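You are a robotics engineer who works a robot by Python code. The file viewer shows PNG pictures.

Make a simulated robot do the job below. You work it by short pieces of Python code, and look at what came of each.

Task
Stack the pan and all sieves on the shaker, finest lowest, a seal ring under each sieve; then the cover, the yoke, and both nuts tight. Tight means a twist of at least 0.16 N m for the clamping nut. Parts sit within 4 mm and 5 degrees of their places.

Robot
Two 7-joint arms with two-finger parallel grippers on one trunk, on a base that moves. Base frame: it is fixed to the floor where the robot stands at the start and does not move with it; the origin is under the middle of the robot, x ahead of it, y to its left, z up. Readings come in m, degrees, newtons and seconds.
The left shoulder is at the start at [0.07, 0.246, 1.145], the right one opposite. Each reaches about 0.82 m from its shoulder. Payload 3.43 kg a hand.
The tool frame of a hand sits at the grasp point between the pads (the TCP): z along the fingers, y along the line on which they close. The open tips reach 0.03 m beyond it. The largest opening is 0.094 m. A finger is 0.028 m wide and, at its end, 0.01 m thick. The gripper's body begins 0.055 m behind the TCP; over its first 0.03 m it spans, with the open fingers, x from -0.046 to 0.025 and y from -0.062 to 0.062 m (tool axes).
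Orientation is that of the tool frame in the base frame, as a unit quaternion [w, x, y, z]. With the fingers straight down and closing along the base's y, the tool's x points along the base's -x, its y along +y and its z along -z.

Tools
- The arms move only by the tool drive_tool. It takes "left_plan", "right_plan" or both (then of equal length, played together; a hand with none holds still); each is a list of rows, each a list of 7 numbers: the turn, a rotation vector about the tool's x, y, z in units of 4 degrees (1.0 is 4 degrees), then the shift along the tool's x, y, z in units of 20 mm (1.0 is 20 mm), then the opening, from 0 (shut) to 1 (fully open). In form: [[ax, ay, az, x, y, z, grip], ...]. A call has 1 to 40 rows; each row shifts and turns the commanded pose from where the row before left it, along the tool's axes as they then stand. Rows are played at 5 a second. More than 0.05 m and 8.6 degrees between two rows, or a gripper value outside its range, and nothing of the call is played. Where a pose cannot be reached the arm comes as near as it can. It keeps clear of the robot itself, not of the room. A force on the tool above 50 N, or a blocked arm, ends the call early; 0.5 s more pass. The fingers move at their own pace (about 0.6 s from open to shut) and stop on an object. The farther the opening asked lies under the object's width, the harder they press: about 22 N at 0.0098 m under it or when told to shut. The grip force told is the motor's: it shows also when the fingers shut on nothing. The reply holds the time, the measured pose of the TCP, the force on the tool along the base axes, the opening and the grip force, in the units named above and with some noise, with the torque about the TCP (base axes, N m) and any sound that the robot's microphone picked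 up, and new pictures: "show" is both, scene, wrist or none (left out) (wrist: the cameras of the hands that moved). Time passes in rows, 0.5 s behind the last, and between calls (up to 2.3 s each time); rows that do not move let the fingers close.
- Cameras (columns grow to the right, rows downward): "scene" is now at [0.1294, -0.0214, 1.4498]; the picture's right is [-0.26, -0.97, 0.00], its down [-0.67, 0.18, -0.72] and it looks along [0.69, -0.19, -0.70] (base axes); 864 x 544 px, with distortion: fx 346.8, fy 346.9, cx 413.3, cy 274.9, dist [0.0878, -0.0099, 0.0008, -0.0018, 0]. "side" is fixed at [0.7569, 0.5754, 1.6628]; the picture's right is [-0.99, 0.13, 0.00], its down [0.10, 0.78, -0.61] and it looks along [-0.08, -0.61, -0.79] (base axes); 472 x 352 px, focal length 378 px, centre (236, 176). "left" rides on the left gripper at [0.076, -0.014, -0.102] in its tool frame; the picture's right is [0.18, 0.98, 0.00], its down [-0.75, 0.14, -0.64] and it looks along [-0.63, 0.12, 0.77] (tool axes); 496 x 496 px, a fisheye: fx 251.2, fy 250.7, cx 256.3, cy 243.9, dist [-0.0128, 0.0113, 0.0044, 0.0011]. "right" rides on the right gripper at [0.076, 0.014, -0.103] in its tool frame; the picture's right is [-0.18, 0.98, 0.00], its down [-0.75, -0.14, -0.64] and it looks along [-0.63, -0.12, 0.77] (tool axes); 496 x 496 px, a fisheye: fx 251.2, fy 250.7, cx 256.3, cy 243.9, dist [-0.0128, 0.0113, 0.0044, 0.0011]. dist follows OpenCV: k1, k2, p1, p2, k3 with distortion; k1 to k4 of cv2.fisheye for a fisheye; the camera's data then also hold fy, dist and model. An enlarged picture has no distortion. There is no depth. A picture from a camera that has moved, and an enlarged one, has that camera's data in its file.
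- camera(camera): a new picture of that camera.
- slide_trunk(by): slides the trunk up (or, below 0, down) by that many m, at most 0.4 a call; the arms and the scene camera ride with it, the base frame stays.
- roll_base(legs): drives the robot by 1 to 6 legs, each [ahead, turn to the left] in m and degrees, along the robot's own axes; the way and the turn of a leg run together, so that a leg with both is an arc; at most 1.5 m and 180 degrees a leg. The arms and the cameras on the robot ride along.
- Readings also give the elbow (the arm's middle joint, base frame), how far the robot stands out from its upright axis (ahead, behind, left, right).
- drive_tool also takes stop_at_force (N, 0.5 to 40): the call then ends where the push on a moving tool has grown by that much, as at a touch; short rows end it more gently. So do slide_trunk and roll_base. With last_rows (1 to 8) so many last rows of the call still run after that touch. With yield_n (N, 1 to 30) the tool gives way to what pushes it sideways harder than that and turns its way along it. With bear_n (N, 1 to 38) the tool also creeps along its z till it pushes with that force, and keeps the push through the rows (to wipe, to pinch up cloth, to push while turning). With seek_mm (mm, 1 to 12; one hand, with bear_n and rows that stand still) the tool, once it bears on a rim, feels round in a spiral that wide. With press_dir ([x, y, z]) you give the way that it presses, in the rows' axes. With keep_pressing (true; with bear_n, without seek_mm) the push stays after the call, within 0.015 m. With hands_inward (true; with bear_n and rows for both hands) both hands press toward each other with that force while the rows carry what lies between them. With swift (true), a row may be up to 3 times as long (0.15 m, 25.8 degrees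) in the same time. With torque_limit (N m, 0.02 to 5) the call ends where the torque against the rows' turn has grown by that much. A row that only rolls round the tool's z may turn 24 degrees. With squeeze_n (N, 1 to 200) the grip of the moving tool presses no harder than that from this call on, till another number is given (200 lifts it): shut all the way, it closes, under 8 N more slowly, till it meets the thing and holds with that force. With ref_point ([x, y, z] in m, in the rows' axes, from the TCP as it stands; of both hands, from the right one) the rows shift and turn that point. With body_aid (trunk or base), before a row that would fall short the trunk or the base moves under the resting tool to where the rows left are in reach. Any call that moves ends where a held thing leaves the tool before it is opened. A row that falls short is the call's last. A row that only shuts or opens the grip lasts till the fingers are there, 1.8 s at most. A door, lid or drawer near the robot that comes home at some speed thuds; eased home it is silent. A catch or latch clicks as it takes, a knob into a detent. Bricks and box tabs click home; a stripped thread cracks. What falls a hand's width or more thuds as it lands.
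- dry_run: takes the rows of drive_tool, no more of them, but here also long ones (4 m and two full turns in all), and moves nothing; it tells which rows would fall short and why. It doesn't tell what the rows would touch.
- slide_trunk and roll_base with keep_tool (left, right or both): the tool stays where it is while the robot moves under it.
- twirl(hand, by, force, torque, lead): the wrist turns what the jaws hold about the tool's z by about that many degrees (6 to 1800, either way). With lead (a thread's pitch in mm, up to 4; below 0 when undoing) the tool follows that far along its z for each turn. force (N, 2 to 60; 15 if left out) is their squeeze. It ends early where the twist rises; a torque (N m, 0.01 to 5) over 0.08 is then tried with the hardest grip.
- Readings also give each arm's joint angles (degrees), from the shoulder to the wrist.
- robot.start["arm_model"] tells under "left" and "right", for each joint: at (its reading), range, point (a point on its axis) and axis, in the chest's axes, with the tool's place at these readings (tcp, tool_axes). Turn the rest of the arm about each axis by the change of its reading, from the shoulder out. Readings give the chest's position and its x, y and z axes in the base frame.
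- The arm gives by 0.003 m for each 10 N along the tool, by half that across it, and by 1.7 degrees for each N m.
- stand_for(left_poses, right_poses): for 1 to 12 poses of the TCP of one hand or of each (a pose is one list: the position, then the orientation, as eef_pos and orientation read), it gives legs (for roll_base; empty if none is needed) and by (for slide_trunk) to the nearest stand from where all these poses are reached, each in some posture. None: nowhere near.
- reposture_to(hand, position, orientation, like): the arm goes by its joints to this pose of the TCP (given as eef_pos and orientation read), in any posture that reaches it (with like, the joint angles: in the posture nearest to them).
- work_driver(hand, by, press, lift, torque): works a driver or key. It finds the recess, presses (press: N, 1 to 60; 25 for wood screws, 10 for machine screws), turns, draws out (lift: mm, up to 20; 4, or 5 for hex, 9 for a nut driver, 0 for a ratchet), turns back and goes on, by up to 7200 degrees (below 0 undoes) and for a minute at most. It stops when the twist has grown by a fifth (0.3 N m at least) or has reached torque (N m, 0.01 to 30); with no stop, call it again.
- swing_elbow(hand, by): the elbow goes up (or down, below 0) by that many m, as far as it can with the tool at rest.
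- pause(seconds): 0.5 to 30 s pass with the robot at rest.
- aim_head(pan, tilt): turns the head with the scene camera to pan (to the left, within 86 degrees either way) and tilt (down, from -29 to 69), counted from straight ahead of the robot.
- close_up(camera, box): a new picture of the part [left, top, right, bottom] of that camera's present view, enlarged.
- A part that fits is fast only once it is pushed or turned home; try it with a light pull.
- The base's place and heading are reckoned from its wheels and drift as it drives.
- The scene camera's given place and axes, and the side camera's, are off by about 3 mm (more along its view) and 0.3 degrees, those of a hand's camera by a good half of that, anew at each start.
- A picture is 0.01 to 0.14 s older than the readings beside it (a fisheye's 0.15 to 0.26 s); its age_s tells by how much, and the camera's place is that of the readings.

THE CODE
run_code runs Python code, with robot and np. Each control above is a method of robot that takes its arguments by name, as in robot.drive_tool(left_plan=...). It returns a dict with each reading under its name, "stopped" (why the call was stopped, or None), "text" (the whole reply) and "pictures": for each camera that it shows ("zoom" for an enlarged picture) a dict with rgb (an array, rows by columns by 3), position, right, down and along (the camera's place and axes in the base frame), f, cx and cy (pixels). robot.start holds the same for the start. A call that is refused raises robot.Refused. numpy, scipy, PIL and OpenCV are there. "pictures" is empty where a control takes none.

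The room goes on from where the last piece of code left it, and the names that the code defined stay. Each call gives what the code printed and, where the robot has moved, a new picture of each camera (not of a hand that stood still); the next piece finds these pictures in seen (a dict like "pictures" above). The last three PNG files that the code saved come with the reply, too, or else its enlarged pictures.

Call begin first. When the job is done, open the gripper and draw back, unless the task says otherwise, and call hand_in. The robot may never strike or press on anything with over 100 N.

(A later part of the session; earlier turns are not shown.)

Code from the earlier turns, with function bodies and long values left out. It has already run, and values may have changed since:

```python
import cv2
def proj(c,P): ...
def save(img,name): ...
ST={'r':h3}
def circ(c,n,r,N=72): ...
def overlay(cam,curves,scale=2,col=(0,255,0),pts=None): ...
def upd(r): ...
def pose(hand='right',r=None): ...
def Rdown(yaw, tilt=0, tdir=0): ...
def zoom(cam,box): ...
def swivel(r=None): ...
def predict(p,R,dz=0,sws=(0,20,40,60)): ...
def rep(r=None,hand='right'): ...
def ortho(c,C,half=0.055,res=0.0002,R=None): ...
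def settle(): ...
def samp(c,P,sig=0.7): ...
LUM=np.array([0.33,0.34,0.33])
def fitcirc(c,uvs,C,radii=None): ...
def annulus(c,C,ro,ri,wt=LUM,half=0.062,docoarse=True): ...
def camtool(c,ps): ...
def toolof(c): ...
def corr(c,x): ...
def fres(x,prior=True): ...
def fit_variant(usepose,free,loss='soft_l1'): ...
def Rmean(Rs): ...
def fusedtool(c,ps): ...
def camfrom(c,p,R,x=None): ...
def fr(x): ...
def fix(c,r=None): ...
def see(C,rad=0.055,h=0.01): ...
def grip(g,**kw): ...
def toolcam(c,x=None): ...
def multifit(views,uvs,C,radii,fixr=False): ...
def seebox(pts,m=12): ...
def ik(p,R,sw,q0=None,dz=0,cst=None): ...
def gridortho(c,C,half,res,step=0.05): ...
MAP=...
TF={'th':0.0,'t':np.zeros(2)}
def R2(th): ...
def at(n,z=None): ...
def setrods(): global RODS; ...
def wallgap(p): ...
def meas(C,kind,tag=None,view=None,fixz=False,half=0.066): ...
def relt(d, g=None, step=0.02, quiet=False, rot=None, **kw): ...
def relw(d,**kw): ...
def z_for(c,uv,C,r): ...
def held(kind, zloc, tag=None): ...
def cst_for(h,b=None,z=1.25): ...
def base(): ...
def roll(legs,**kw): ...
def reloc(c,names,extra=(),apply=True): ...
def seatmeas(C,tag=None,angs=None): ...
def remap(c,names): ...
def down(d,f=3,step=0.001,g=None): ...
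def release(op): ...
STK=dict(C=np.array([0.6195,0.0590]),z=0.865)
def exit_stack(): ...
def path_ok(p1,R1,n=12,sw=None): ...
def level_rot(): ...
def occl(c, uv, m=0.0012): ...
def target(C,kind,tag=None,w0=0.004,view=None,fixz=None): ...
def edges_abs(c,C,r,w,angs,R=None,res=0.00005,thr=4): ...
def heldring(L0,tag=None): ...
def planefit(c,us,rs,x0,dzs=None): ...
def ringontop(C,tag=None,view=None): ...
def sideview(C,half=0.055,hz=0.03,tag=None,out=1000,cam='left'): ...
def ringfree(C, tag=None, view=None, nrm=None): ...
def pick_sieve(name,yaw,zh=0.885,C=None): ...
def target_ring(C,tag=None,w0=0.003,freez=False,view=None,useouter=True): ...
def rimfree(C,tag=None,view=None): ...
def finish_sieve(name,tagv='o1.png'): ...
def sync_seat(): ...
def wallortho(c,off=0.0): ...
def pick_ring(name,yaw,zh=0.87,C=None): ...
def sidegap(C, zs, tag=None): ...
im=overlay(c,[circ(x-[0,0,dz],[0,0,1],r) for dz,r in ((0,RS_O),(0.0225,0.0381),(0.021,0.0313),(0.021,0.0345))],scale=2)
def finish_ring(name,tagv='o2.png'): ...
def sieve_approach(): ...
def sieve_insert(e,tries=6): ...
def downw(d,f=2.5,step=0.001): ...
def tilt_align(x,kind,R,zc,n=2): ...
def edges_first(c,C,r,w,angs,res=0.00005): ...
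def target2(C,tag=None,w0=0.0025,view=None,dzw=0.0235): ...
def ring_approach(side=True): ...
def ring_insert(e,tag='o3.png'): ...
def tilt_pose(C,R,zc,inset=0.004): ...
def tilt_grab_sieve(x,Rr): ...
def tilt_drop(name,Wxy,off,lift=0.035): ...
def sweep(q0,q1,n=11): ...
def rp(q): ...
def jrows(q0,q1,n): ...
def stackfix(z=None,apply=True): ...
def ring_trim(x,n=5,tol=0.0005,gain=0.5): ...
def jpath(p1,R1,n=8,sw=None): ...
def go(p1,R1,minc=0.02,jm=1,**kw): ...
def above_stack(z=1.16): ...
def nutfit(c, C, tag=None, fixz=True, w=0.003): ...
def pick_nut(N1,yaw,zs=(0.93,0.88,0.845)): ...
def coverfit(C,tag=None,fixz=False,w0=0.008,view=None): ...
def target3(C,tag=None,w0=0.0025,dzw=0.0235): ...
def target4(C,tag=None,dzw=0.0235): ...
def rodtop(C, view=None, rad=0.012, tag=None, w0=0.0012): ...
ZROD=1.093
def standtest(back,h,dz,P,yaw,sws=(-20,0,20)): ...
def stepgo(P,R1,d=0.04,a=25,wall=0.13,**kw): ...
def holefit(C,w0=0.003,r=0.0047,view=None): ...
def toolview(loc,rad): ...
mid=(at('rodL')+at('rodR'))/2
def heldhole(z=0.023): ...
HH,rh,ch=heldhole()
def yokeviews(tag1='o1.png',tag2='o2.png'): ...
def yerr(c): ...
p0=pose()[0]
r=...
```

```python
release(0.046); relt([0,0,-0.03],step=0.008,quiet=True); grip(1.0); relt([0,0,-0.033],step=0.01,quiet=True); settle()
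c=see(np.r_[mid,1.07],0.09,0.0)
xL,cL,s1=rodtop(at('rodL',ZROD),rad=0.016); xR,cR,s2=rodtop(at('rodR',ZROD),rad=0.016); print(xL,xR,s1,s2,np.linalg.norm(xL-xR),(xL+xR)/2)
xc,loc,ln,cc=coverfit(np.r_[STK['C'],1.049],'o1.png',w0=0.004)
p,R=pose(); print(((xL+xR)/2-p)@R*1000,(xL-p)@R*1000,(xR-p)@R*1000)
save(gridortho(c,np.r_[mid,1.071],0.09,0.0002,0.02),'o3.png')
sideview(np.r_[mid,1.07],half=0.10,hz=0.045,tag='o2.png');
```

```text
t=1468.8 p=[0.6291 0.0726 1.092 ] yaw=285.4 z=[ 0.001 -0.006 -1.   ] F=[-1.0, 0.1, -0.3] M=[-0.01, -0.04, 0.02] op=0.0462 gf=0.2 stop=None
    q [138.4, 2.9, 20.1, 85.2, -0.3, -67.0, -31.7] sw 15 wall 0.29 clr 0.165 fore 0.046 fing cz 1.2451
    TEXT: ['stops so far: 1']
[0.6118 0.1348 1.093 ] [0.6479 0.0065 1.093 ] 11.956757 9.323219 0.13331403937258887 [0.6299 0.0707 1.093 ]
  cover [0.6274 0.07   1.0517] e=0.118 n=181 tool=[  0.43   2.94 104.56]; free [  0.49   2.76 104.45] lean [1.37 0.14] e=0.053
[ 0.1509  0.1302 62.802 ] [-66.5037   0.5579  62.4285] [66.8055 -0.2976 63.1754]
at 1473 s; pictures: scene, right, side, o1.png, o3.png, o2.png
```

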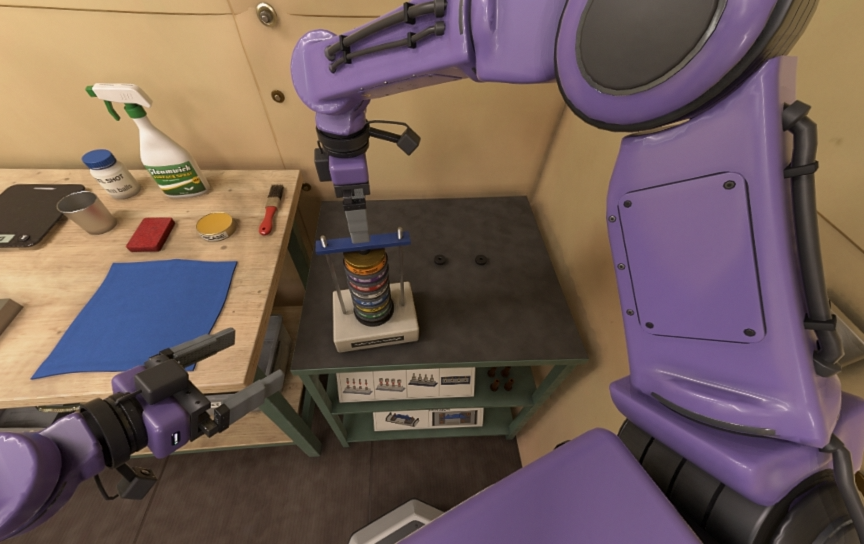

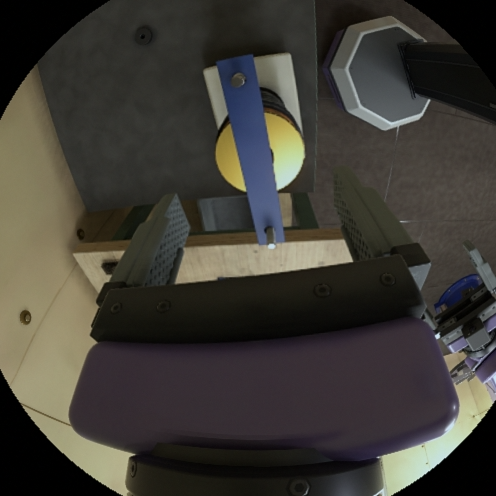

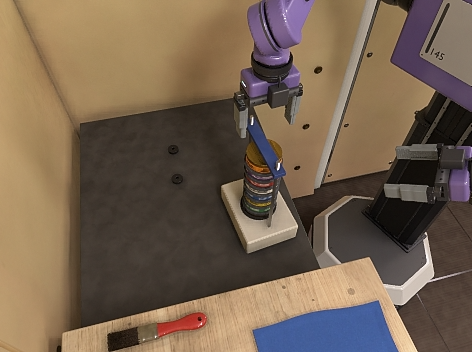

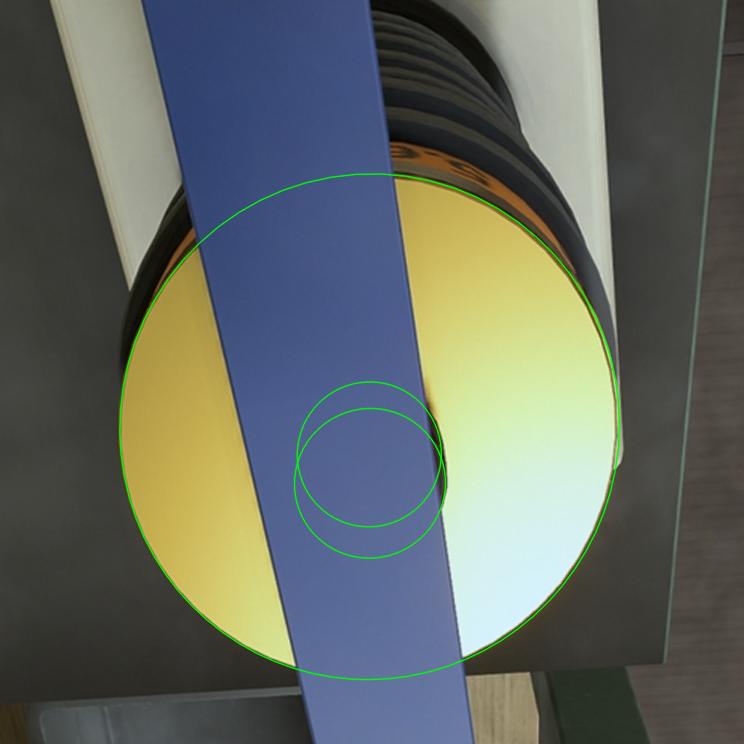

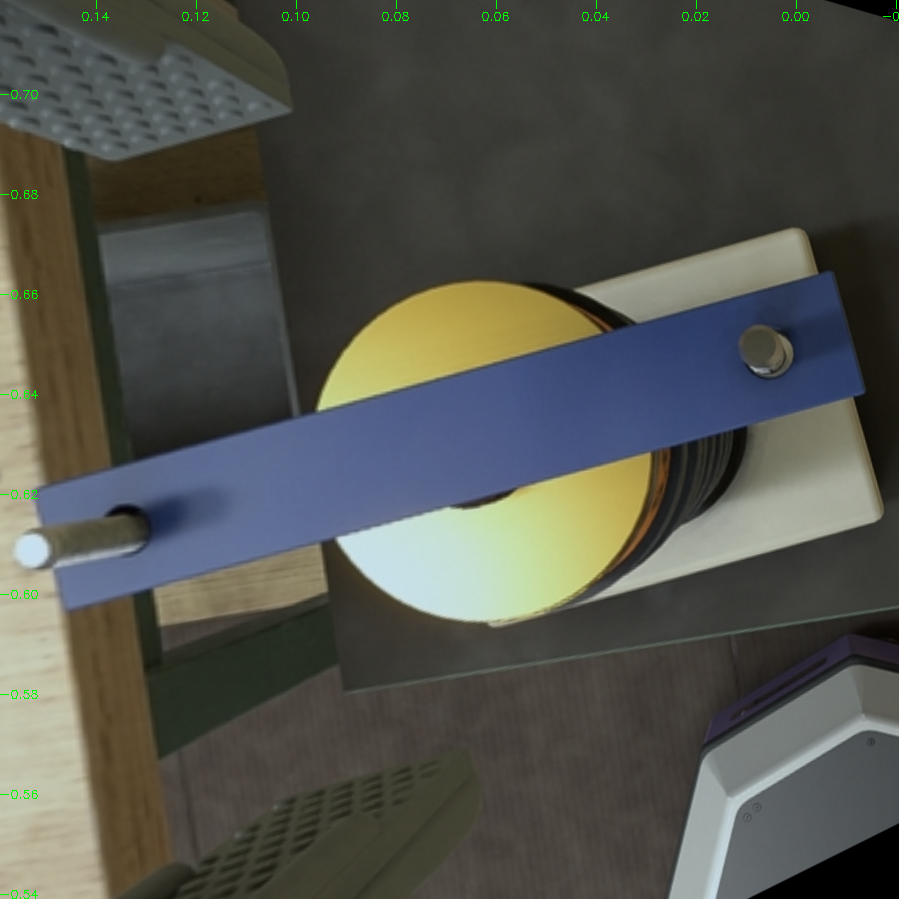

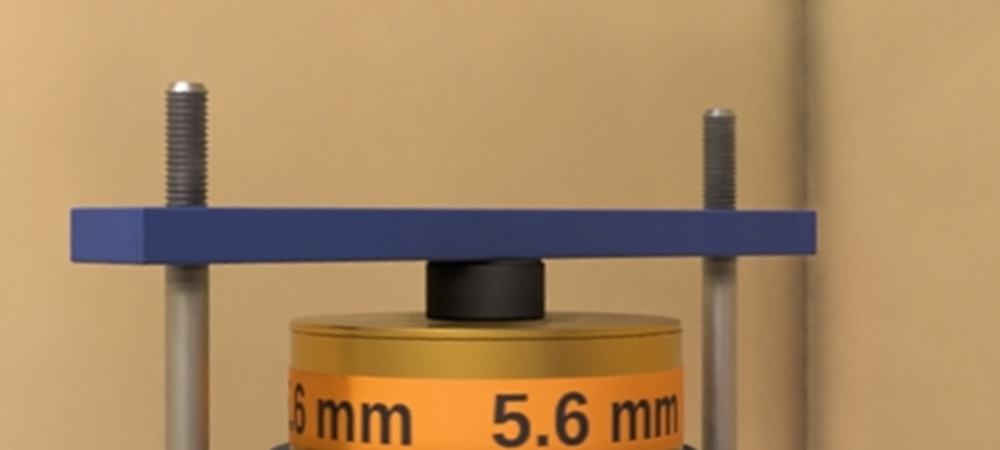

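```python
for nm,p_ in (('rodL',xL),('rodR',xR)): MAP[nm]=tuple(R2(-TF['th'])@(p_[:2]-TF['t']))
setrods(); mid=(xL+xR)[:2]/2; u=(xR-xL)[:2]; u/=np.linalg.norm(u); az=np.degrees(np.arctan2(u[1],u[0]))%360; print(az)
Rs=Rdown(az,35,az-180); camP=np.r_[mid+u*0.30,1.02]; Ps=camP-Rs@np.array([0.076,0.014,-0.103]); print(Ps)
P1=np.r_[Ps[:2]+[0.02,0],1.13]
print(jpath(P1,Rdown(az))[[3,7]],jpath(Ps,Rs)[[3,7]],predict(Ps,Rs,sws=(0,20)))
```

```text
285.733595947994
[ 0.6918 -0.0975  0.9792]
[[147.  10.  13.  89.   2. -72. -39.]
 [149.  17.   2.  91.   1. -69. -53.]] [[ 144.   14.    8.   97.   12.  -52.  -61.]
 [ 132.   30.   -5.   94.   42.  -50. -109.]] ['reach 0.470', (np.float64(0.079), 'fing'), (0, (np.float64(0.177), 'fore')), (20, (np.float64(0.187), 'fore'))]
at 1473 s; pictures: none, as the robot has not moved
```

```python
go(np.r_[Ps[:2]+[0.02,0],1.155],Rdown(az),quiet=True)
r=upd(robot.swing_elbow(hand='right',by=0.03)); rep(r)
stepgo(Ps,Rs,d=0.06); settle(); rep()
c=fix(zoom('right',[150,60,360,290]))
def planeview(c,C,nrm_u,half=0.06,z0=0.84,z1=1.11,res=0.00025):
    # vertical plane through C, facing along u
    v=np.array([-nrm_u[1],nrm_u[0]]); s=np.arange(-half,half,res); zz=np.arange(z1,z0,-res); S,Zz=np.meshgrid(s,zz)
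    P=np.c_[C[0]+S.ravel()*v[0],C[1]+S.ravel()*v[1],Zz.ravel()]; m=proj(c,P).astype(np.float32)
    return cv2.remap(np.ascontiguousarray(c['rgb']).astype(np.uint8),m[:,0].reshape(S.shape),m[:,1].reshape(S.shape),cv2.INTER_CUBIC)
im=planeview(c,mid,u); save(im,'o1.png'); save(c,'o2.png'); print((c['position'][:2]-mid)@np.array([-u[1],u[0]]))
```

```text
joint margin [ 18.  29. 128.  54. 160.  88. 120.] min|q6| 73.0
  path (0.026, 0.213, 0.166)
t=1477.1 p=[ 0.7114 -0.0993  1.1537] yaw=285.8 z=[-0.003  0.002 -1.   ] F=[0.0, 0.2, -0.1] M=[0.0, 0.02, -0.03] op=0.0933 gf=0.1 stop=None
    q [151.4, 12.3, -2.2, 89.4, 9.2, -72.4, -56.9] sw 10 wall 0.22 clr 0.243 fore 0.105 fing cz 1.245
    TEXT: ['stops so far: 1']
  joint margin [ 19.  36. 141.  49. 146.  94.  99.] min|q6| 60.0
  path (0.093, 0.21, 0.167)
   sw 19 wall 0.18 [148.3, 22.0, -0.7, 94.2, 7.8, -60.2, -65.7]
  joint margin [ 22.  46. 144.  48. 144. 106.  87.] min|q6| 51.0
  path (0.086, 0.19, 0.123)
   sw 28 wall 0.13 [142.3, 33.9, 2.1, 96.5, 6.9, -50.2, -76.4]
  joint margin [ 29.  58. 145.  47. 141. 115.  73.] min|q6| 47.0
  path (0.079, 0.185, 0.084)
Traceback (most recent call last):
  File "code159", line 3, in <module>
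    stepgo(Ps,Rs,d=0.06); settle(); rep()
    ~~~~~~^^^^^^^^^^^^^^
  File "code147", line 6, in stepgo
    go(p0+(np.array(P)-p0)*s,R0@Rot.from_rotvec(rv*s).as_matrix(),quiet=True,**kw)
    ~~^^^^^^^^^^^^^^^^^^^^^^^^^^^^^^^^^^^^^^^^^^^^^^^^^^^^^^^^^^^^^^^^^^^^^^^^^^^^
  File "code112", line 19, in go
    return _go(p1,R1,minc=minc,**kw)
  File "code39", line 19, in go
    assert ok!='out of reach' and ok[0]>=minc and ok[1]>=minc-0.005 and ok[2]>0.11, 'too close'
           ^^^^^^^^^^^^^^^^^^^^^^^^^^^^^^^^^^^^^^^^^^^^^^^^^^^^^^^^^^^^^^^^^^^^^^^
AssertionError: too close
at 1480 s; pictures: scene, right, side
```

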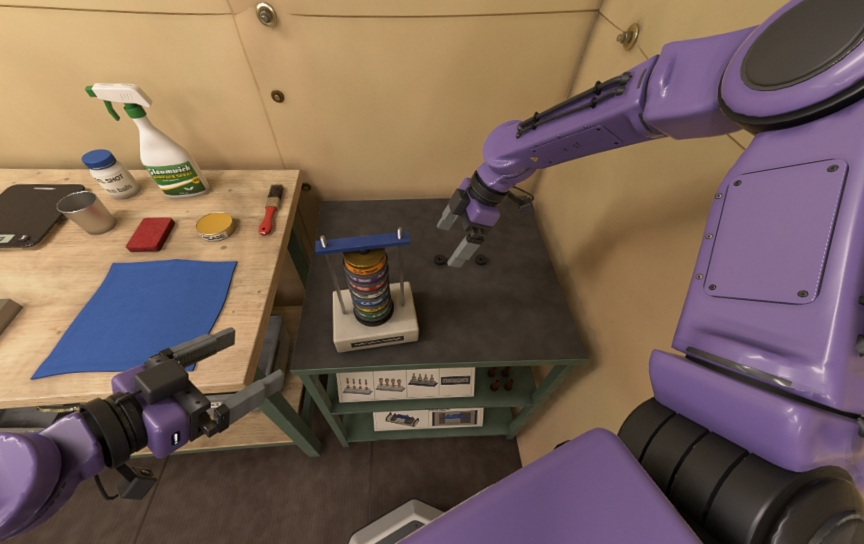

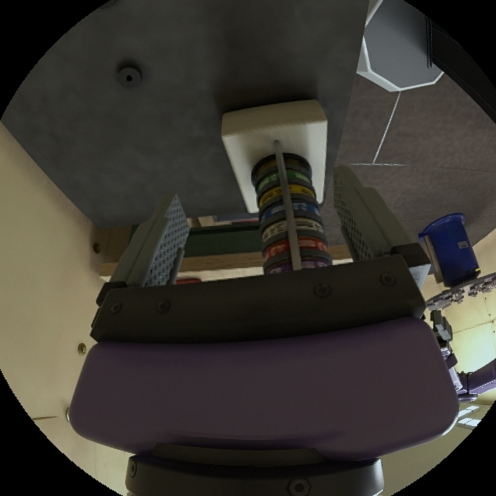

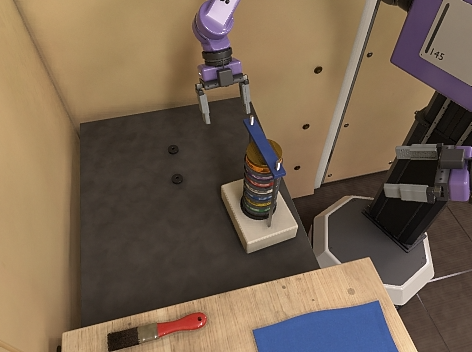

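```python
r=upd(robot.swing_elbow(hand='right',by=0.04)); rep(r)
p,R=pose(); camP=np.r_[mid+u*0.235,1.19]; Ps=camP-R@np.array([0.076,0.014,-0.103]); print(Ps)
stepgo(Ps,R,d=0.06); settle(); rep()
full=fix(robot.camera(camera='right')['pictures']['right'])
uv=proj(full,np.array([np.r_[mid+s*0.05*np.array([-u[1],u[0]])+t*u,z] for s in (-1,1) for z in (0.84,1.10) for t in (-0.07,0.07)])); lo=uv.min(0); hi=uv.max(0)
c=fix(zoom('right',[lo[0],lo[1],hi[0],min(hi[1],290)]))
def planeview(c,C,nrm_u,half=0.06,z0=0.84,z1=1.11,res=0.00025):
    v=np.array([-nrm_u[1],nrm_u[0]]); s=np.arange(-half,half,res); zz=np.arange(z1,z0,-res); S,Zz=np.meshgrid(s,zz)
    P=np.c_[C[0]+S.ravel()*v[0],C[1]+S.ravel()*v[1],Zz.ravel()]; m=proj(c,P).astype(np.float32)
    return cv2.remap(np.ascontiguousarray(c['rgb']).astype(np.uint8),m[:,0].reshape(S.shape),m[:,1].reshape(S.shape),cv2.INTER_CUBIC)
im=planeview(c,mid,u,z0=0.78); im=np.clip(im.astype(float)*1.8,0,255).astype(np.uint8)
for xx in (240-168,240,240+168): im[::6,xx]=(0,255,0)
save(im,'o1.png'); print((c['position'][:2]-mid)@np.array([-u[1],u[0]]))
```

```text
t=1481.2 p=[ 0.6982 -0.0975  1.035 ] yaw=285.5 z=[-0.102  0.383 -0.918] F=[0.6, -0.7, 0.3] M=[0.01, 0.0, -0.02] op=0.0933 gf=0.0 stop=None
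    q [141.8, 23.4, -5.8, 96.4, 26.5, -50.8, -89.6] sw 13 wall 0.18 clr 0.191 fore 0.085 fing cz 1.2449
    TEXT: ['right hand out of reach, approached as far as the arm can: row 1', 'stops so far: 1']
[ 0.6779 -0.0451  1.1256]
  joint margin [ 23.  42. 141.  46. 136. 110.  82.] min|q6| 51.0
  path (0.057, 0.186, 0.141)
   sw 14 wall 0.19 [147.2, 19.6, -4.4, 97.6, 27.6, -54.8, -83.1]
  joint margin [ 18.  40. 143.  46. 136. 105.  90.] min|q6| 54.0
  path (0.03, 0.198, 0.149)
   sw 13 wall 0.21 [151.4, 15.5, -2.6, 96.8, 30.1, -60.0, -76.6]
t=1484.7 p=[ 0.6791 -0.0445  1.1259] yaw=285.5 z=[-0.102  0.383 -0.918] F=[0.3, -0.5, -0.3] M=[-0.01, -0.02, 0.0] op=0.0933 gf=0.0 stop=None
    q [151.4, 15.5, -2.6, 96.8, 30.1, -60.1, -76.5] sw 13 wall 0.21 clr 0.218 fore 0.03 fing cz 1.2429
    TEXT: ['stops so far: 1']
0.0004733694431912728
at 1485 s; pictures: scene, right, side, o1.png
```

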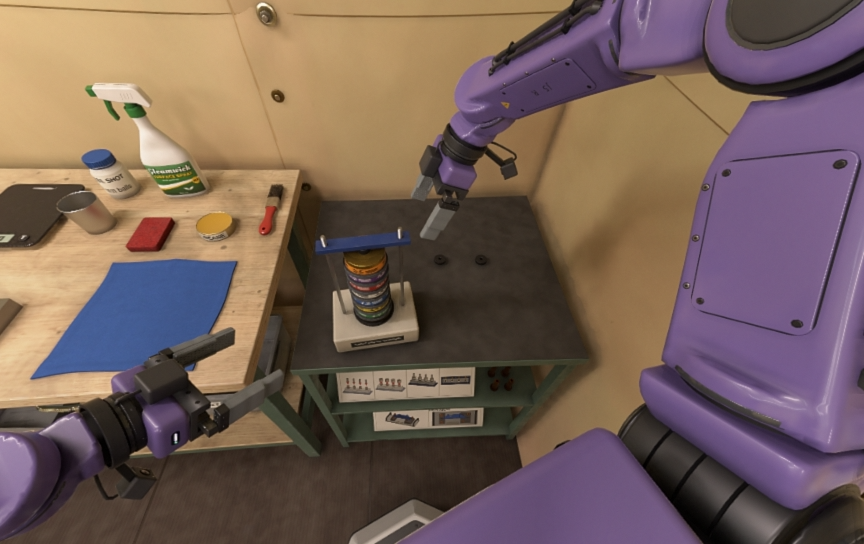

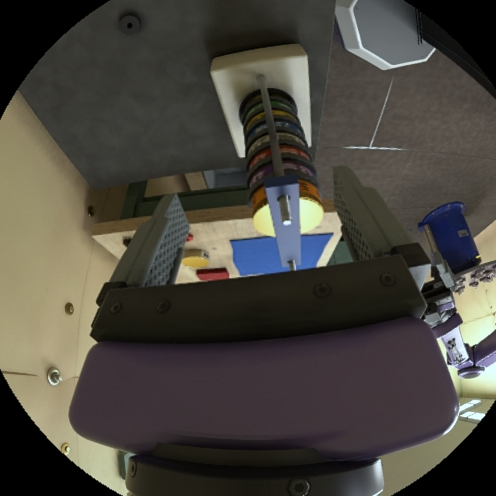

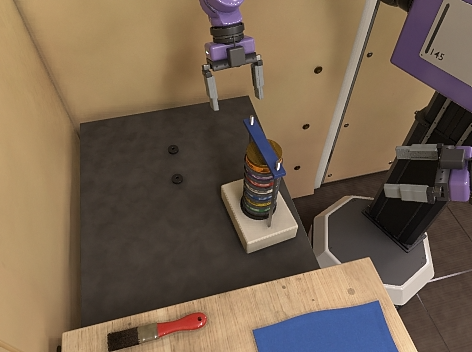

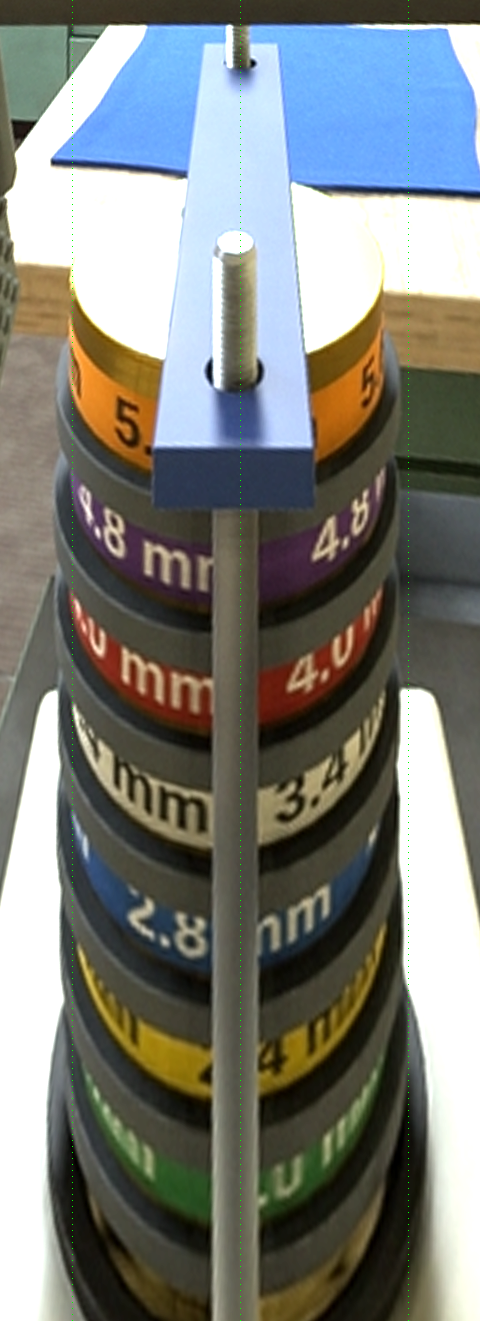

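```python
p,R=pose()
stepgo(np.r_[0.73,-0.11,1.12],Rdown(255),d=0.05)
stepgo(np.r_[0.76,-0.12,1.02],Rdown(205),d=0.05)
roll([[0.07,0]]); print(pose('left')[0])
go(np.r_[at('nut1'),0.93],Rdown(200),g=0.5); settle()
c=see(at('nut1',0.79),0.035,0.012); N1=nutfit(c,at('nut1',0.79),'o1.png'); print(N1,at('nut1')); print(jpath(np.r_[N1[:2],0.81],Rdown(200))[-1])
```

```text
joint margin [ 19.  39. 145.  48. 137. 102.  99.] min|q6| 60.0
  path (0.03, 0.215, 0.164)
   sw 2 wall 0.24 [149.3, 7.3, -9.2, 92.9, 29.8, -63.5, -60.7]
  joint margin [ 21.  31. 138.  52. 137.  96. 115.] min|q6| 64.0
  path (0.06, 0.217, 0.203)
   sw -10 wall 0.29 [144.5, -0.7, -16.8, 88.3, 30.6, -67.6, -44.4]
  joint margin [ 26.  23. 130.  56. 134.  97. 130.] min|q6| 64.0
  path (0.085, 0.189, 0.246)
   sw -14 wall 0.30 [138.7, -1.6, -19.0, 86.1, 34.0, -65.0, -32.0]
  joint margin [ 32.  22. 128.  58. 130.  99. 142.] min|q6| 62.0
  path (0.083, 0.166, 0.258)
   sw -18 wall 0.31 [132.6, -2.4, -21.9, 83.8, 38.9, -62.5, -20.3]
  joint margin [ 38.  21. 125.  60. 125. 102. 153.] min|q6| 60.0
  path (0.096, 0.146, 0.27)
   sw -20 wall 0.31 [126.7, -2.5, -23.6, 80.4, 42.3, -61.1, -6.5]
t=1494.5 p=[ 0.8151 -0.0829  1.0221] yaw=205.3 z=[ 0.002  0.    -1.   ] F=[0.3, 0.4, 0.2] M=[-0.01, -0.02, 0.02] op=0.0933 gf=0.1 stop=None
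    q [126.7, -2.5, -23.5, 80.4, 42.3, -61.1, -6.5] sw -20 wall 0.34 clr 0.157 fore 0.115 cam cz 1.2422
    TEXT: ['stops so far: 1']
    base [0.14, -0.0676, 31.8] [0.619, 0.272, 0.58, 0.434]
[0.4223 0.2171 1.0941]
  joint margin [ 45.  21. 124.  62. 122. 104. 166.] min|q6| 58.0
  path (0.113, 0.098, 0.303)
t=1496.2 p=[ 0.8472 -0.0695  0.9293] yaw=199.9 z=[-0.004 -0.003 -1.   ] F=[0.4, 0.2, 0.6] M=[-0.02, 0.0, 0.0] op=0.0466 gf=0.0 stop=None
    q [109.7, 1.1, -22.2, 64.5, 42.6, -58.5, 0.3] sw -22 wall 0.34 clr 0.108 fore 0.115 cam cz 1.2423
    TEXT: ['stops so far: 1']
[ 0.8445 -0.0732  0.79  ] [ 0.8454 -0.0713]
[ 90.   5. -20.  48.  42. -53.   0.]
at 1497 s; pictures: scene, right, left, side, o1.png
```

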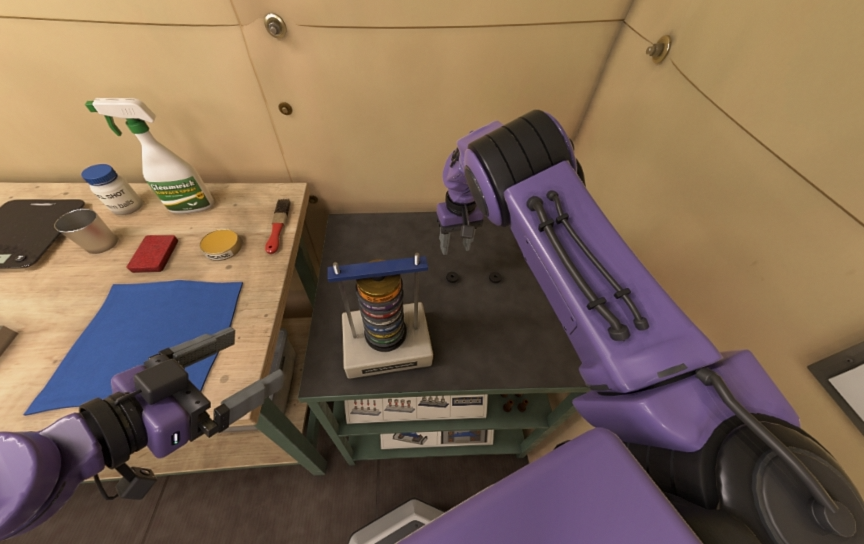

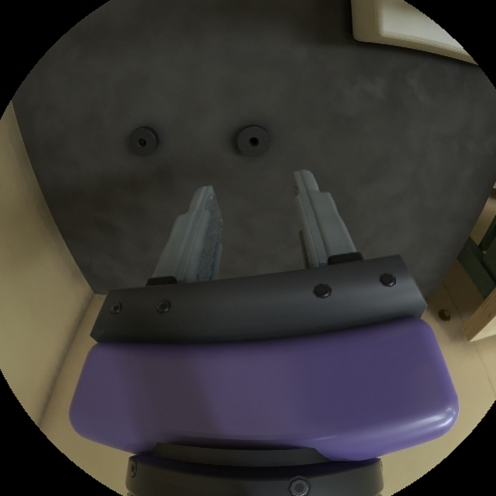

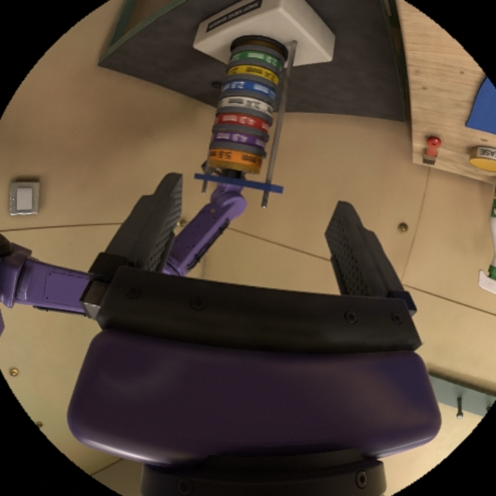

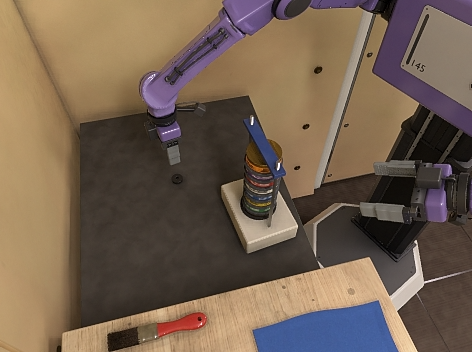

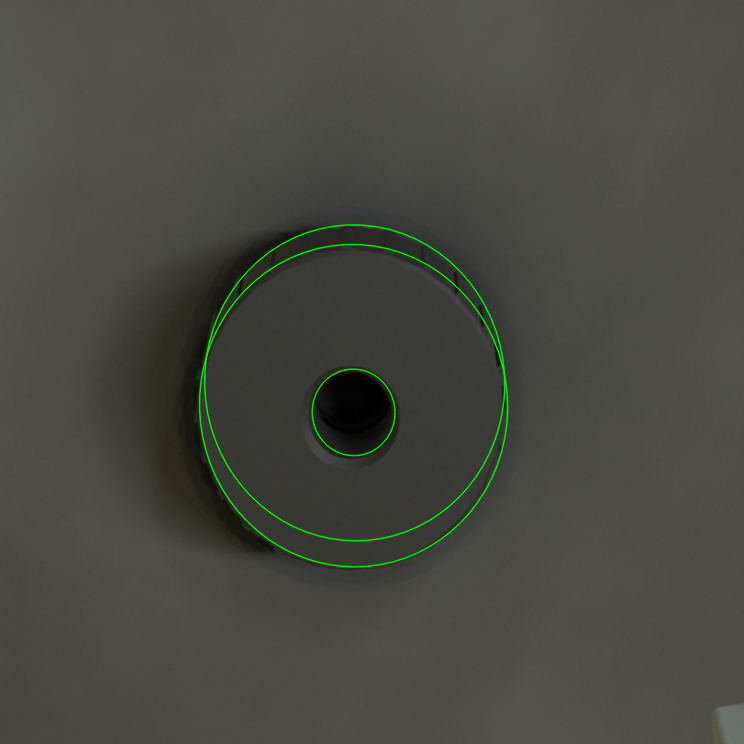

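```python
r=upd(robot.swing_elbow(hand='right',by=0.05)); rep(r)
go(np.r_[N1[:2],0.84],Rdown(200),stop_at_force=4); settle()
def circfit(c,C,radii,search=0.002,res=0.00005,clip=4,angs=None,blur=2.0):
    x=np.array(C,float); half=max(radii)+search+0.001
    im=ortho(c,x,half,res).astype(np.float32)@LUM; im=cv2.GaussianBlur(im.astype(np.float32),(0,0),blur)
    gx=cv2.Sobel(im,-1,1,0); gy=cv2.Sobel(im,-1,0,1); g=np.hypot(gx,gy); k=np.minimum(g,clip)/(g+1e-6); gx*=k; gy*=k
    n=im.shape[0]; K=int(search/res); sc=np.zeros((2*K,2*K),np.float32); t=np.linspace(0,2*np.pi,120,endpoint=False)
    for r in radii:
        for a in t:
            dj=int(round(r/res*np.cos(a))); di=int(round(r/res*np.sin(a))); sl=(slice(n//2-K+di,n//2+K+di),slice(n//2-K+dj,n//2+K+dj))
            sc+=np.abs(gx[sl]*np.cos(a)+gy[sl]*np.sin(a))
    i,j=np.unravel_index(sc.argmax(),sc.shape)
    return x+[-(i+n//2-K-(n-1)/2)*res,-(j+n//2-K-(n-1)/2)*res,0],sc.max()/120/len(radii)
c=see(N1,0.021,0.010); N1=nutfit(c,N1); print(N1)
for r_ in (0.0049,0.0051,0.0052,0.0053,0.0055,0.0148,0.015,0.0152,0.0154,0.0156,0.0158,0.016,0.0163): print(r_,circfit(c,N1,[r_]))
im=gridortho(c,N1,0.021,0.00005,0.005); save(np.clip(im.astype(float)*2.5,0,255).astype(np.uint8),'o1.png')
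```

```text
t=1497.6 p=[ 0.8473 -0.0698  0.9291] yaw=199.9 z=[-0.002 -0.002 -1.   ] F=[-1.3, -0.2, -0.8] M=[-0.01, 0.01, -0.01] op=0.0466 gf=0.0 stop=None
    q [111.2, 4.9, -16.5, 64.6, 33.2, -56.9, 4.0] sw -14 wall 0.32 clr 0.116 fore 0.115 cam cz 1.242
    TEXT: ['right hand out of reach, approached as far as the arm can: row 1', 'stops so far: 1']
  joint margin [ 61.  28. 131.  52. 131. 108. 168.] min|q6| 52.0
  path (0.115, 0.068, 0.288)
t=1501.7 p=[ 0.846  -0.0728  0.8372] yaw=199.9 z=[-0.004 -0.003 -1.   ] F=[0.1, 0.3, -0.7] M=[0.0, -0.01, -0.02] op=0.0466 gf=0.0 stop=None
    q [96.2, 7.1, -14.1, 52.9, 32.6, -52.6, 3.4] sw -15 wall 0.31 clr 0.079 fore 0.116 cam cz 1.242
    TEXT: ['stops so far: 1']
[ 0.8442 -0.0739  0.79  ]
0.0049 (array([ 0.8452, -0.0736,  0.79  ]), np.float32(2.939904))
0.0051 (array([ 0.8448, -0.0738,  0.79  ]), np.float32(2.801281))
0.0052 (array([ 0.8449, -0.0738,  0.79  ]), np.float32(2.8236341))
0.0053 (array([ 0.8449, -0.0737,  0.79  ]), np.float32(2.2150433))
0.0055 (array([ 0.8444, -0.0753,  0.79  ]), np.float32(1.8010587))
0.0148 (array([ 0.846 , -0.0755,  0.79  ]), np.float32(2.0173836))
0.015 (array([ 0.8455, -0.0758,  0.79  ]), np.float32(2.0930982))
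0.0152 (array([ 0.8451, -0.0742,  0.79  ]), np.float32(2.2261086))
0.0154 (array([ 0.8449, -0.0738,  0.79  ]), np.float32(3.5233798))
0.0156 (array([ 0.8446, -0.0737,  0.79  ]), np.float32(3.6892843))
0.0158 (array([ 0.8448, -0.0738,  0.79  ]), np.float32(3.80628))
0.016 (array([ 0.8448, -0.0739,  0.79  ]), np.float32(3.5676172))
0.0163 (array([ 0.8456, -0.0733,  0.79  ]), np.float32(3.6251228))
at 1502 s; pictures: scene, right, side, o1.png
```

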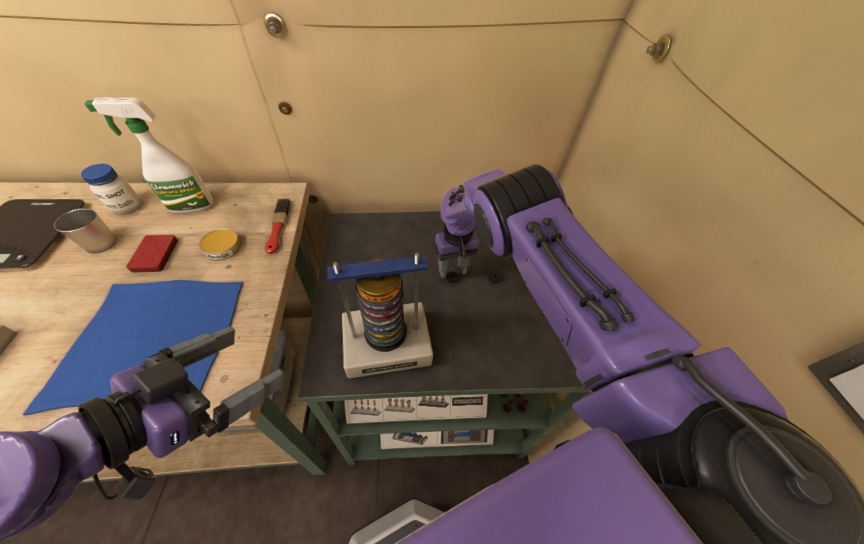

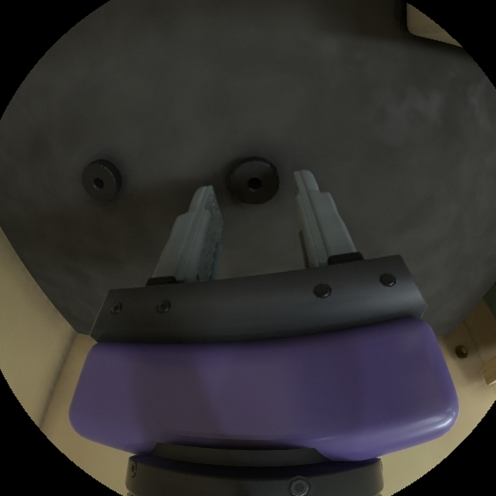

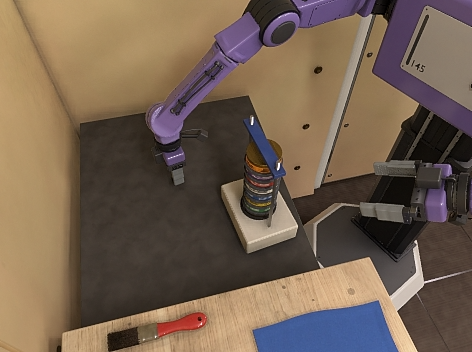

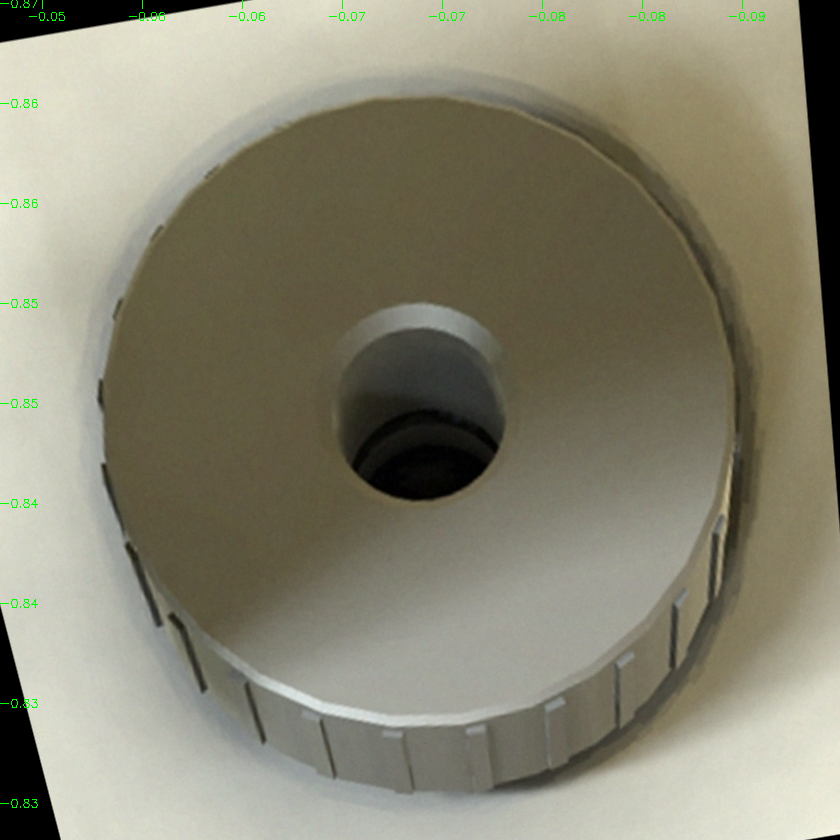

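```python
def nut2fit(C,c=None,tag=None,coarse_=True):
    c=c or see(C,0.021,0.010); x=nutfit(c,C) if coarse_ else np.array(C,float)
    x,s=circfit(c,x,[0.0052,0.0154],search=0.002); p,R=c['tool']; loc=R.T@(x-p); print('  nut',x,(loc*1000).round(2),round(float(s),1))
    if tag:
        cc=dict(c); cc['rgb']=np.clip(c['rgb'].astype(float)*2,0,255).astype(np.uint8); save(overlay(cc,[circ(x,[0,0,1],0.0052),circ(x,[0,0,1],0.0154)],scale=1.5),tag)
    return x,loc,c
def grab_nut(N):
    N,loc,c=nut2fit(N); relt([loc[0],loc[1],loc[2]-0.033],quiet=True,step=0.006); settle()
    N,loc,c=nut2fit(N); assert np.hypot(*loc[:2])<0.004
    r=relt([loc[0]*0.7,loc[1]*0.7,loc[2]-0.0235],quiet=True,step=0.002,stop_at_force=3); assert not r['stopped']; settle()
    for k in range(6):
        N,loc,c=nut2fit(N,tag='o2.png')
        if (abs(loc[0])<0.0004 and abs(loc[1])<0.001 and abs(loc[2]-0.023)<0.0009) or k==5: break
        relt([loc[0]*0.55,loc[1]*0.55,(loc[2]-0.023)*0.55],quiet=True); settle()
    grip(0.0,squeeze_n=15); settle(); rep(); assert 0.027<ST['r']['right_opening']<0.035
    relt([0,0,-0.02],step=0.006,quiet=True); settle()
    p,R=pose(); x,loc,c=nut2fit(p+R@np.array([0,0,loc[2]]),tag='o1.png',coarse_=False)
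    return loc
HN=grab_nut(N1)
```

```text
nut [ 0.8449 -0.0738  0.79  ] [ 1.7  -0.89 47.27] 3.2
  nut [ 0.8454 -0.0736  0.79  ] [-1.84  1.09 33.48] 3.1
  nut [ 0.8446 -0.0737  0.79  ] [-1.18 -0.08 25.1 ] 3.2
  nut [ 0.845  -0.0741  0.79  ] [-0.06  0.07 23.99] 3.2
  nut [ 0.8452 -0.0733  0.79  ] [-0.23  0.09 23.16] 3.2
t=1511.3 p=[ 0.8451 -0.0734  0.8134] yaw=200.0 z=[-0.002 -0.    -1.   ] F=[0.1, -0.2, 0.2] M=[0.05, 0.0, -0.02] op=0.0291 gf=13.4 stop=None
    q [91.8, 7.9, -13.3, 48.8, 32.6, -52.1, 3.3] sw -15 wall 0.31 clr 0.073 fore 0.116 cam cz 1.2421
    TEXT: ['stops so far: 1']
  nut [ 0.846  -0.0738  0.8092] [ 0.06 -0.31 22.67] 3.1
at 1514 s; pictures: scene, right, side, o2.png, o1.png
```

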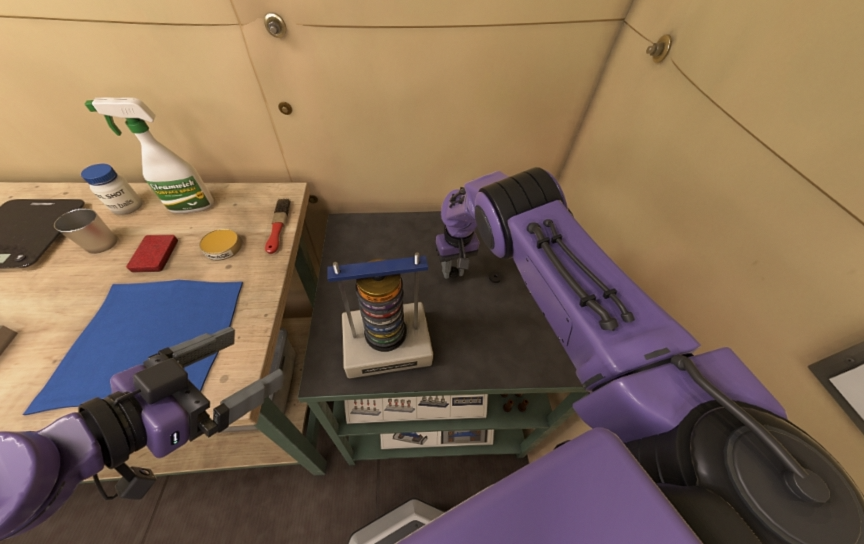

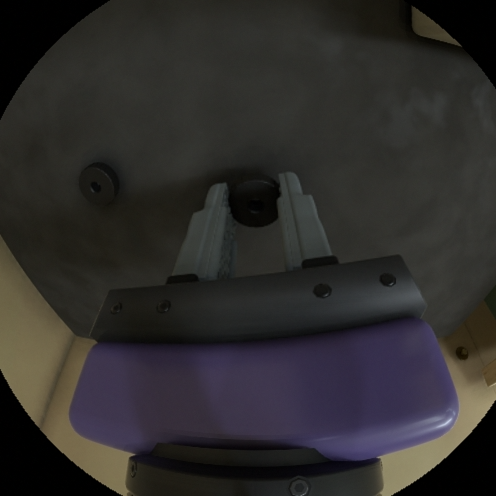

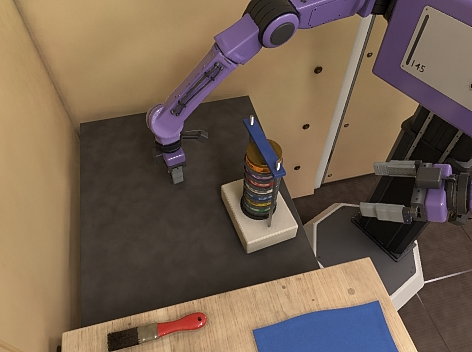

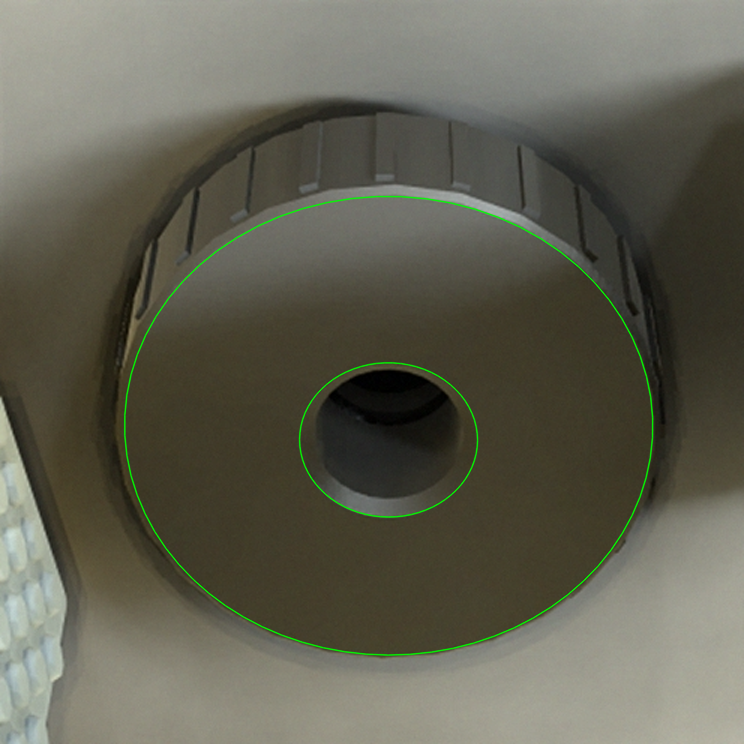

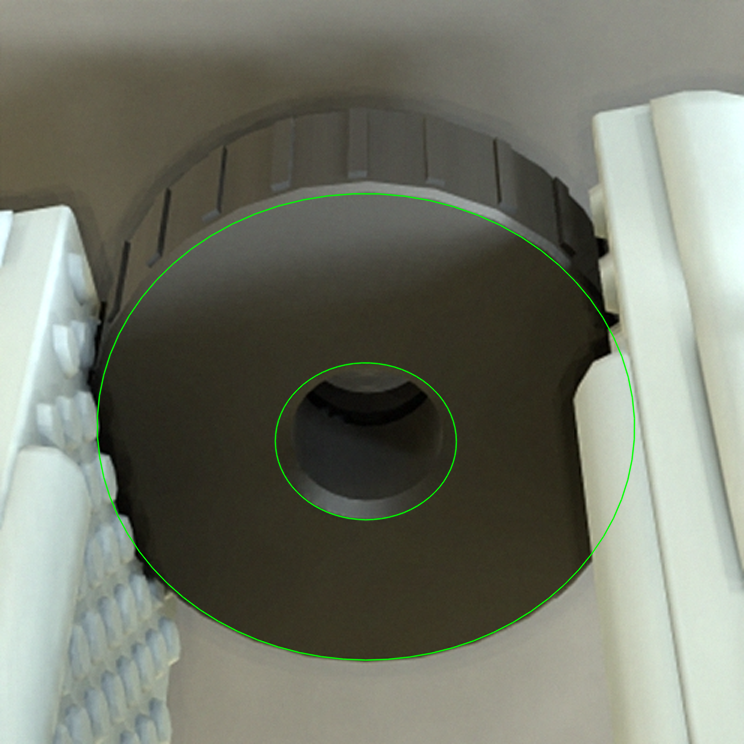

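```python
p,R=pose(); stepgo(np.r_[p[:2],0.95],R,d=0.07)
stepgo(np.r_[0.80,-0.05,1.10],Rdown(240),d=0.08,a=30)
roll([[-0.04,0]])
p,R=pose(); stepgo(np.r_[0.74,-0.03,1.175],Rdown(280),d=0.06,a=25)
stepgo(np.r_[at('rodR'),1.178],Rdown(320),d=0.05,a=25); settle(); rep()
xR,cR,s=rodtop(at('rodR',ZROD),rad=0.03); p,R=cR['tool']; print(xR,s,(xR-p)@R*1000); save(overlay(cR,[circ(xR,[0,0,1],0.0028)],scale=1.5),'o1.png')
sideview(np.r_[xR[:2],1.115],half=0.05,hz=0.05,tag='o2.png',out=700);
```

```text
joint margin [ 64.  30. 132.  53. 133. 111. 169.] min|q6| 52.0
  path (0.116, 0.067, 0.286)
   sw -12 wall 0.31 [106.1, 6.8, -14.5, 61.6, 31.2, -53.7, 3.2]
  joint margin [ 55.  29. 131.  61. 133. 107. 168.] min|q6| 54.0
  path (0.116, 0.09, 0.283)
   sw -13 wall 0.31 [115.3, 6.0, -15.4, 67.5, 30.6, -57.5, 4.7]
  joint margin [ 42.  24. 130.  67. 132. 102. 159.] min|q6| 58.0
  path (0.118, 0.12, 0.284)
   sw -8 wall 0.31 [128.1, 3.9, -13.6, 77.0, 27.1, -61.0, -10.2]
  joint margin [ 31.  24. 133.  62. 136.  96. 146.] min|q6| 61.0
  path (0.095, 0.154, 0.276)
   sw -3 wall 0.30 [139.8, 4.3, -9.9, 82.3, 22.3, -67.2, -22.6]
t=1521.9 p=[ 0.7661 -0.0715  1.0987] yaw=240.0 z=[ 0.001  0.003 -1.   ] F=[-0.2, 0.2, 0.3] M=[-0.03, 0.02, 0.03] op=0.0291 gf=13.1 stop=None
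    q [139.8, 4.3, -9.9, 82.2, 22.3, -67.3, -22.5] sw -3 wall 0.28 clr 0.194 fore 0.075 fing cz 1.2432
    TEXT: ['stops so far: 1']
    base [0.1048, -0.0828, 31.6] [0.62, 0.272, 0.58, 0.389]
  joint margin [ 27.  25. 138.  62. 140.  91. 135.] min|q6| 67.0
  path (0.054, 0.19, 0.245)
   sw 2 wall 0.27 [144.1, 5.4, -4.6, 81.7, 18.5, -72.7, -34.4]
  joint margin [ 23.  27. 143.  63. 144.  85. 123.] min|q6| 73.0
  path (0.052, 0.214, 0.238)
   sw 6 wall 0.27 [147.4, 6.8, 1.0, 80.6, 15.6, -79.2, -46.0]
  joint margin [ 17.  28. 143.  55. 148.  86. 109.] min|q6| 75.0
  path (0.052, 0.237, 0.233)
   sw 11 wall 0.26 [152.4, 7.9, 7.1, 88.6, 10.3, -77.0, -59.0]
  joint margin [ 13.  29. 136.  48. 154.  88.  97.] min|q6| 73.0
  path (0.048, 0.238, 0.222)
   sw 15 wall 0.24 [156.4, 9.5, 14.0, 97.0, 4.6, -73.9, -71.3]
t=1529.4 p=[0.6466 0.0089 1.1756] yaw=320.4 z=[ 0.001 -0.003 -1.   ] F=[0.4, -0.6, -1.4] M=[-0.03, 0.0, 0.01] op=0.0291 gf=13.5 stop=None
    q [156.3, 9.5, 14.0, 96.9, 4.6, -73.9, -71.3] sw 14 wall 0.25 clr 0.239 fore 0.046 fing cz 1.2432
    TEXT: ['stops so far: 1']
[0.6476 0.0054 1.093 ] 11.9616585 [ 2.0169  1.7565 81.9348]
at 1529 s; pictures: scene, right, left, side, o1.png, o2.png
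```

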